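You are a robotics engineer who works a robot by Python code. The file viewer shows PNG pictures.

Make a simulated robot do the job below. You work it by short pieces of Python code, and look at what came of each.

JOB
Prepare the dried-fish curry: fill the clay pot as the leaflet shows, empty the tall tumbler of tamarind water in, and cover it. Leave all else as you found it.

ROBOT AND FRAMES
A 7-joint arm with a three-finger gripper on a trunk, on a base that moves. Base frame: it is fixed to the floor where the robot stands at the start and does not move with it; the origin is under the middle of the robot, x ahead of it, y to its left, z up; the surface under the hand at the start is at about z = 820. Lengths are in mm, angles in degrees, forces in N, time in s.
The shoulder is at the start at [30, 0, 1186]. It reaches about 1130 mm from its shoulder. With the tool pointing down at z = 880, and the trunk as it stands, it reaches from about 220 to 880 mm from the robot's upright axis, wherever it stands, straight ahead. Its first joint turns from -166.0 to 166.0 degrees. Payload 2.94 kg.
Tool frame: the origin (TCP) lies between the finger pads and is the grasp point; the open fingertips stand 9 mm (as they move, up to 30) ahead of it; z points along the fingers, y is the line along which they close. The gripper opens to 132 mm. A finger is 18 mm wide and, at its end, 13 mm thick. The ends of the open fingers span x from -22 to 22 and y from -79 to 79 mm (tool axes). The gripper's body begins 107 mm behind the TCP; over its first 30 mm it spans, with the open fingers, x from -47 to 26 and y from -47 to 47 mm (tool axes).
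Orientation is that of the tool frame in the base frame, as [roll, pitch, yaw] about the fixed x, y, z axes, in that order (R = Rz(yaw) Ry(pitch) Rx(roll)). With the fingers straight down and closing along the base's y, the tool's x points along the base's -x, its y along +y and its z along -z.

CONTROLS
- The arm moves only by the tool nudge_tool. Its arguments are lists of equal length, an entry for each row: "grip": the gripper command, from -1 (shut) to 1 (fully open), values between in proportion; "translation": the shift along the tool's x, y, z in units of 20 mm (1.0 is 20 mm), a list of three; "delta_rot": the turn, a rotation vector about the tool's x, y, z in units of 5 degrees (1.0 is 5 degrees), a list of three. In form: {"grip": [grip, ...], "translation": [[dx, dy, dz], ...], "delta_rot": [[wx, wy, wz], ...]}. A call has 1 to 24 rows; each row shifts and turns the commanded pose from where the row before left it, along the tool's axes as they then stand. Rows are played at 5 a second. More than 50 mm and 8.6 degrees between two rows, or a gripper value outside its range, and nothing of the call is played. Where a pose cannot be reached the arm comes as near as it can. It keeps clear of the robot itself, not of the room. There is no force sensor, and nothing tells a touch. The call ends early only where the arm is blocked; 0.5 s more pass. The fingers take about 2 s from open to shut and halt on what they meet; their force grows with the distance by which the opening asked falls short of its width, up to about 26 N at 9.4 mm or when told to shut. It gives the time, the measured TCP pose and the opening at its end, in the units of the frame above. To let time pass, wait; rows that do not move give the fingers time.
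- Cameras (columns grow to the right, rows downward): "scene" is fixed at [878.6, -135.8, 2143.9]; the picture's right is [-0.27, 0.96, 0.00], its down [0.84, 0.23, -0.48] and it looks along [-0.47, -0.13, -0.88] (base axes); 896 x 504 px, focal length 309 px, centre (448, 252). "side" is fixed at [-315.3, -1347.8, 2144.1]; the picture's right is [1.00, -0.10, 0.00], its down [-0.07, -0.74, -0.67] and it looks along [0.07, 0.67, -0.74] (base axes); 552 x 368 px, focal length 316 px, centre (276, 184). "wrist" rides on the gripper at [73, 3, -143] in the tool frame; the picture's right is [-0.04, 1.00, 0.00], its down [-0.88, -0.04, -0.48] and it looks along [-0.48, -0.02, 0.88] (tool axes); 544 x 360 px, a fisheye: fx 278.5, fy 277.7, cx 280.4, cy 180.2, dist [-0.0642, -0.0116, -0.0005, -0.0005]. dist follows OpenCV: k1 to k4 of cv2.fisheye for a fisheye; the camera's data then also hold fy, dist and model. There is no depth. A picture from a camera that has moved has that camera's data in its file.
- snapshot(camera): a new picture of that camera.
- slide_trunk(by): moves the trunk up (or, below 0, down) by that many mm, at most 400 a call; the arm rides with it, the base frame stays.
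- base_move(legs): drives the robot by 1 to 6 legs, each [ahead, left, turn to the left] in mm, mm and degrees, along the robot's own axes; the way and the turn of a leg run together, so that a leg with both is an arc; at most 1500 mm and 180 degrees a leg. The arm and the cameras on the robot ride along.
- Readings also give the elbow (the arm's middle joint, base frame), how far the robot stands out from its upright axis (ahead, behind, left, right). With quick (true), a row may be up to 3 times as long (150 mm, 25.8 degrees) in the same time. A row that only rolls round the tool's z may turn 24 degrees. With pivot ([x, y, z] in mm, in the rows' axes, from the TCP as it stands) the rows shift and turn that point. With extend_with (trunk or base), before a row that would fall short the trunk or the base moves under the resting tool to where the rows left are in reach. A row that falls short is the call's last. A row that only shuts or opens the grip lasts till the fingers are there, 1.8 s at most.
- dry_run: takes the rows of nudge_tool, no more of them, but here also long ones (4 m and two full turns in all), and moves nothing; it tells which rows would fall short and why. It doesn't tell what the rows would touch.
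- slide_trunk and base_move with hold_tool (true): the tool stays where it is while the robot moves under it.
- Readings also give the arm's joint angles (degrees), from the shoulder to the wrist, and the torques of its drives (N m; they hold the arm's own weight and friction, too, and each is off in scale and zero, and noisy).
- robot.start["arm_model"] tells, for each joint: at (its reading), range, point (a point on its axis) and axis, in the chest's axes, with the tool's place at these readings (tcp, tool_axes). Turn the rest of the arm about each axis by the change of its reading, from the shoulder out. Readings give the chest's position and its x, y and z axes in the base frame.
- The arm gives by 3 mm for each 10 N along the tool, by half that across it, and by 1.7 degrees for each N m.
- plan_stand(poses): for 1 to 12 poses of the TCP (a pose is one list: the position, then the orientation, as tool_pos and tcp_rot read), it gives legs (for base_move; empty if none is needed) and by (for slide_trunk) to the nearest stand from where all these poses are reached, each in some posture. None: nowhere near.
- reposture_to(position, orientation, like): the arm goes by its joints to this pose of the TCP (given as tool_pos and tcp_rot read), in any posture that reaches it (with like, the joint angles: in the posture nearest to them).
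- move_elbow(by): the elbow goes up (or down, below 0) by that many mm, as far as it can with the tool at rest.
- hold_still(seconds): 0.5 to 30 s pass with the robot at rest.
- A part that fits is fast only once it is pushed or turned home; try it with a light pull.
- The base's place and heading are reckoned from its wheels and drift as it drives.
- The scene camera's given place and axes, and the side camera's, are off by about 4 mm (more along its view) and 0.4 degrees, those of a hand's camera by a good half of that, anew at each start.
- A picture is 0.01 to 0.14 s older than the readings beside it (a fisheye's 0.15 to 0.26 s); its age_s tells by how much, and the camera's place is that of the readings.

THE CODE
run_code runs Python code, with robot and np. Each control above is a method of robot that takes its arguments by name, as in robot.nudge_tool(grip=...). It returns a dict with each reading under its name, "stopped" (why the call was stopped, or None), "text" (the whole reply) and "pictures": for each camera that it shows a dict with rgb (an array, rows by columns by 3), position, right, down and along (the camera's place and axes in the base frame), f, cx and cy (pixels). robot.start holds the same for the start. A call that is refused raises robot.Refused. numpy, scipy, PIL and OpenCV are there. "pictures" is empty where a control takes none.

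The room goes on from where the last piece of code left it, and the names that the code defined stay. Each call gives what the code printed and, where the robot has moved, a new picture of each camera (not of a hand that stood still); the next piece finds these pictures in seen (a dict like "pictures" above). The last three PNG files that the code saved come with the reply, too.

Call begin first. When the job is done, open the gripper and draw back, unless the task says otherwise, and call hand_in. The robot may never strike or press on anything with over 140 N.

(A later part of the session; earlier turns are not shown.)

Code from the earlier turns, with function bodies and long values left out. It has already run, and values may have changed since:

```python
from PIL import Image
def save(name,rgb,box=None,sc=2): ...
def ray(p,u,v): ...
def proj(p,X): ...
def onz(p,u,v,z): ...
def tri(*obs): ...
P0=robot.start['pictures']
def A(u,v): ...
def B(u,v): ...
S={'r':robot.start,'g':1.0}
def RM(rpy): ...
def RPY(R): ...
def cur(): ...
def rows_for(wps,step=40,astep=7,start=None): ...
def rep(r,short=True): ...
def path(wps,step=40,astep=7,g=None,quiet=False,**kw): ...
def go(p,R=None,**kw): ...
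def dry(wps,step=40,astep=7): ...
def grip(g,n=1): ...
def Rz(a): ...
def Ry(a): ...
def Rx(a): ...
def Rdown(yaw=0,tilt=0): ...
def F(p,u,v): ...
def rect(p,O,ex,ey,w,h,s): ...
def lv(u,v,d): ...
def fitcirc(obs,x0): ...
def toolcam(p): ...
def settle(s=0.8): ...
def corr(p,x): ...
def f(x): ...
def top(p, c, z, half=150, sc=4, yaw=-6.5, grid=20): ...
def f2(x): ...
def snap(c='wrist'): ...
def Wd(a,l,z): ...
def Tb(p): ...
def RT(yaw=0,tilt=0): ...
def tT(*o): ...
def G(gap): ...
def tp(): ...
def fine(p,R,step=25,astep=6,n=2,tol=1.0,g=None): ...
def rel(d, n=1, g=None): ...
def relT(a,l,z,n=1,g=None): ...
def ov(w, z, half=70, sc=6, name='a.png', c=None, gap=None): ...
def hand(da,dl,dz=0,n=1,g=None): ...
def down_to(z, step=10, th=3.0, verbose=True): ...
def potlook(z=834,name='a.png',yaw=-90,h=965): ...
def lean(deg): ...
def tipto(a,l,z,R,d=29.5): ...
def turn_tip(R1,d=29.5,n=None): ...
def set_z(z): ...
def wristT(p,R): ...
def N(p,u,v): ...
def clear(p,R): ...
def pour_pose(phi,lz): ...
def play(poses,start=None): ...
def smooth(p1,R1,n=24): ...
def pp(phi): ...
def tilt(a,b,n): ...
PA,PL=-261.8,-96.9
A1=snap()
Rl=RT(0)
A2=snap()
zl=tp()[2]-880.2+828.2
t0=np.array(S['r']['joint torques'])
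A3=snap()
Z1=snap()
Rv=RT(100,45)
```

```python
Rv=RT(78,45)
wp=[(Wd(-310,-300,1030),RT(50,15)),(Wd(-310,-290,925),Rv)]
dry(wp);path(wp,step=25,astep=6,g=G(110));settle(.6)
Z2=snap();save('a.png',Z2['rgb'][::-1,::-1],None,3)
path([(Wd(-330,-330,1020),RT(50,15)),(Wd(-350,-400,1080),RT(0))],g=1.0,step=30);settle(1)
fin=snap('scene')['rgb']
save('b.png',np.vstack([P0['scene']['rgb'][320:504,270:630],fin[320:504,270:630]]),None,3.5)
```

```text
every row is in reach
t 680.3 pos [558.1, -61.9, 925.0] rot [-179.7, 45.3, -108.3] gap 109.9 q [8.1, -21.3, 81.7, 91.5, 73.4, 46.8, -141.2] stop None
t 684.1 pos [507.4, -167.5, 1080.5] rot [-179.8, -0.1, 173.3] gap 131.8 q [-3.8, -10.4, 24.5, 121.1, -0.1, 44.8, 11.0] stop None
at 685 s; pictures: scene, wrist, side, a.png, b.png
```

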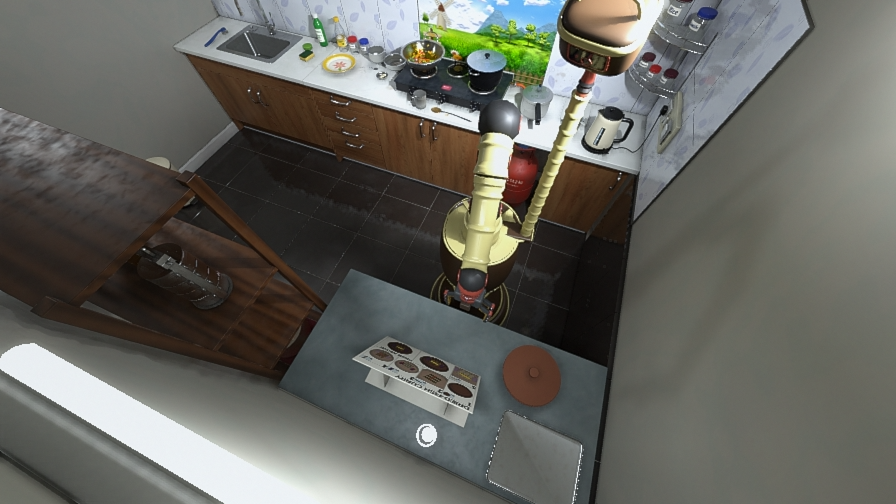

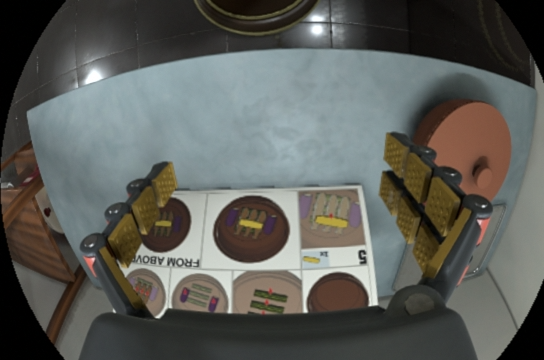

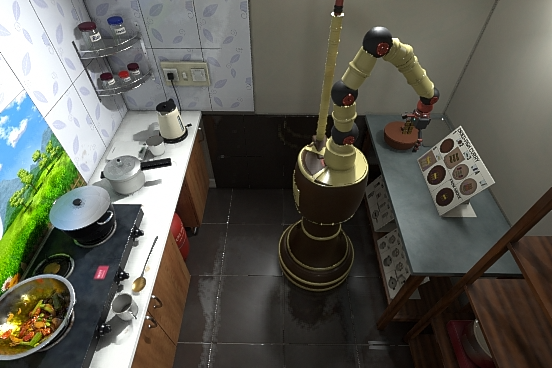

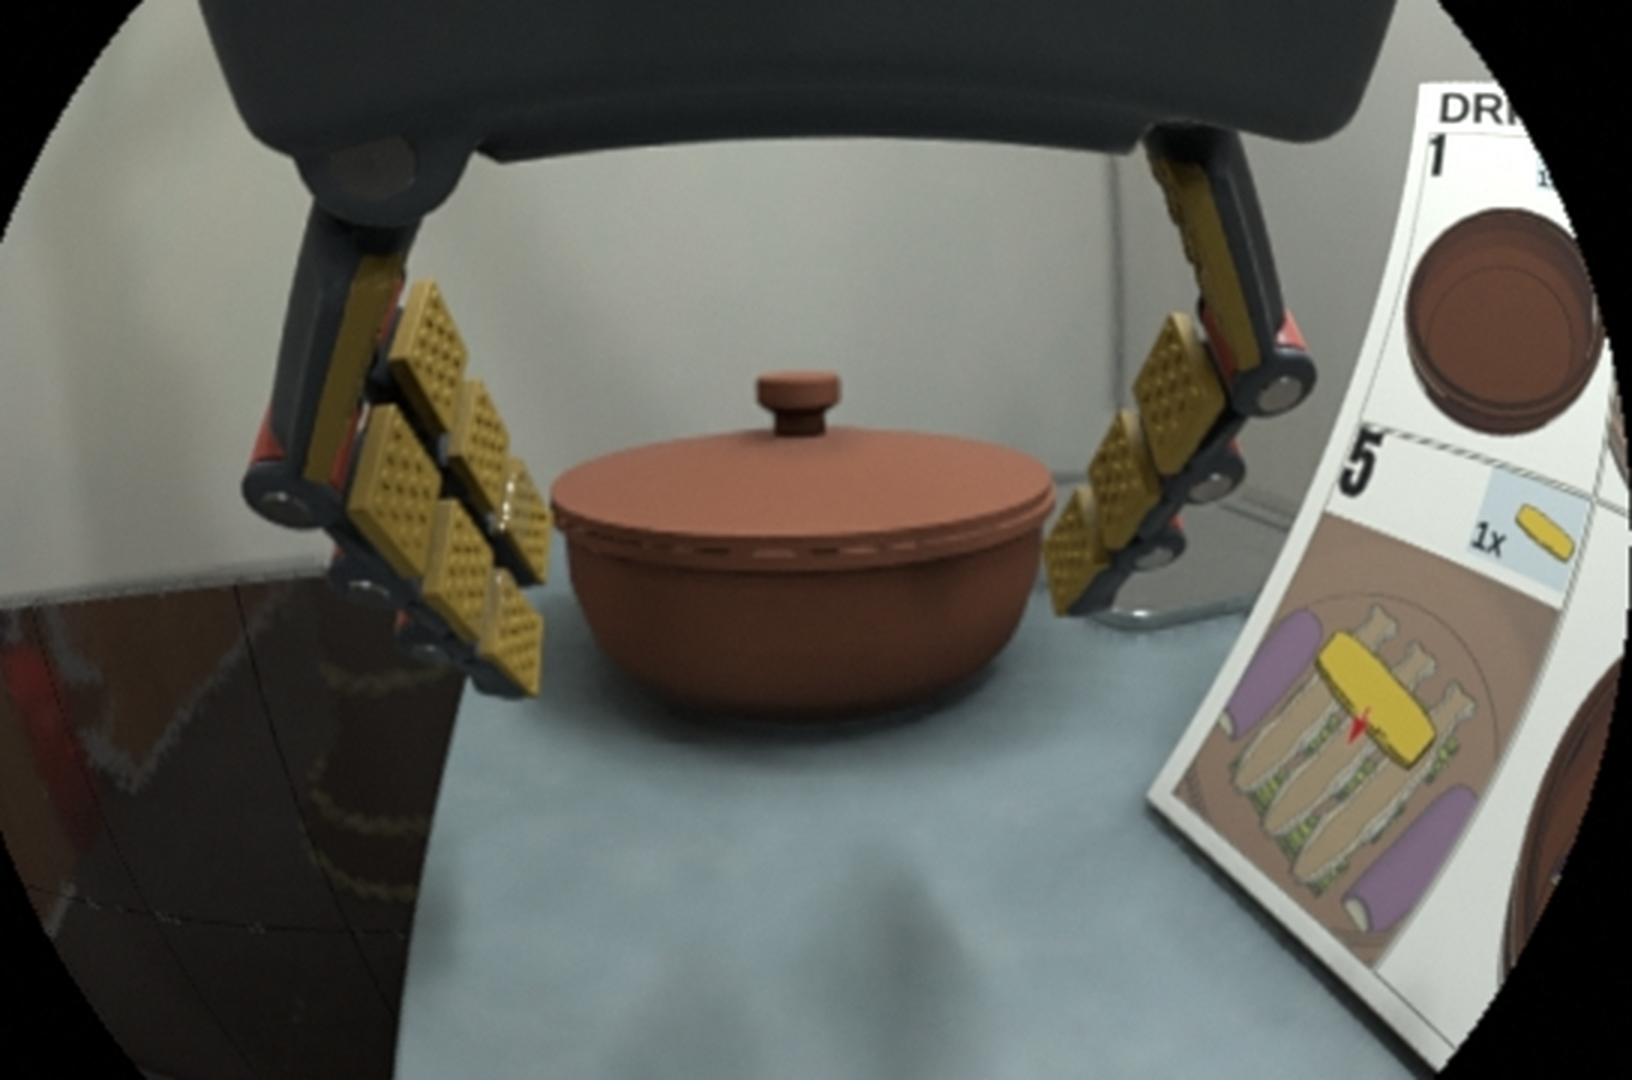

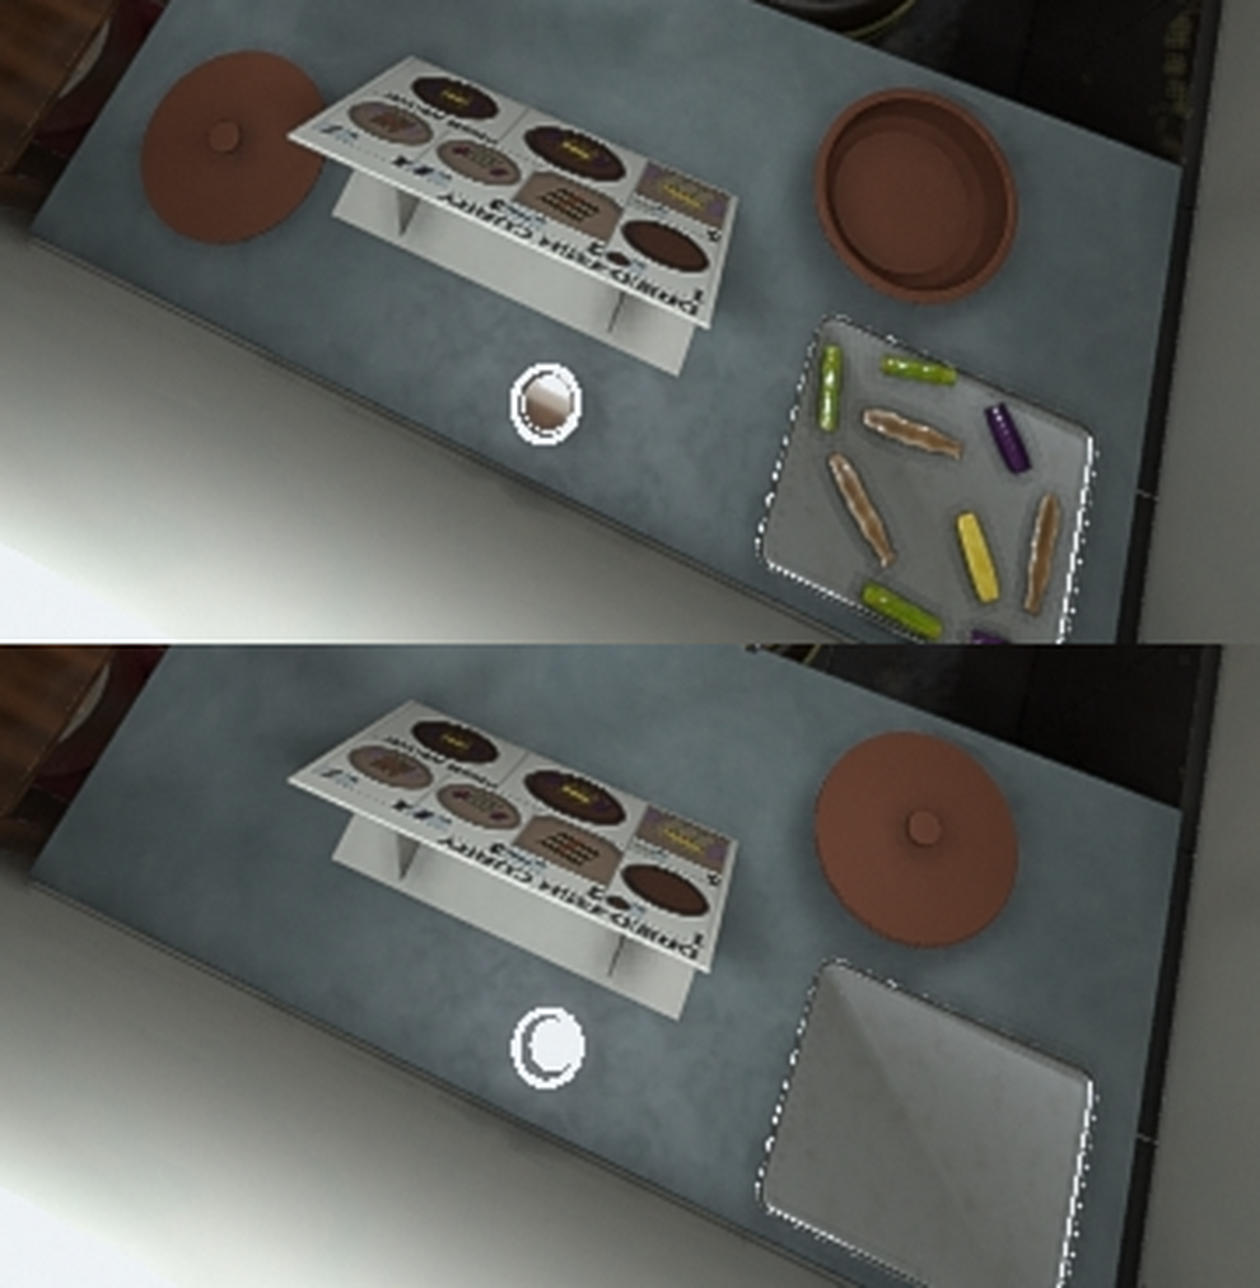

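Request:
hand_in()

```text
Handed in.
```

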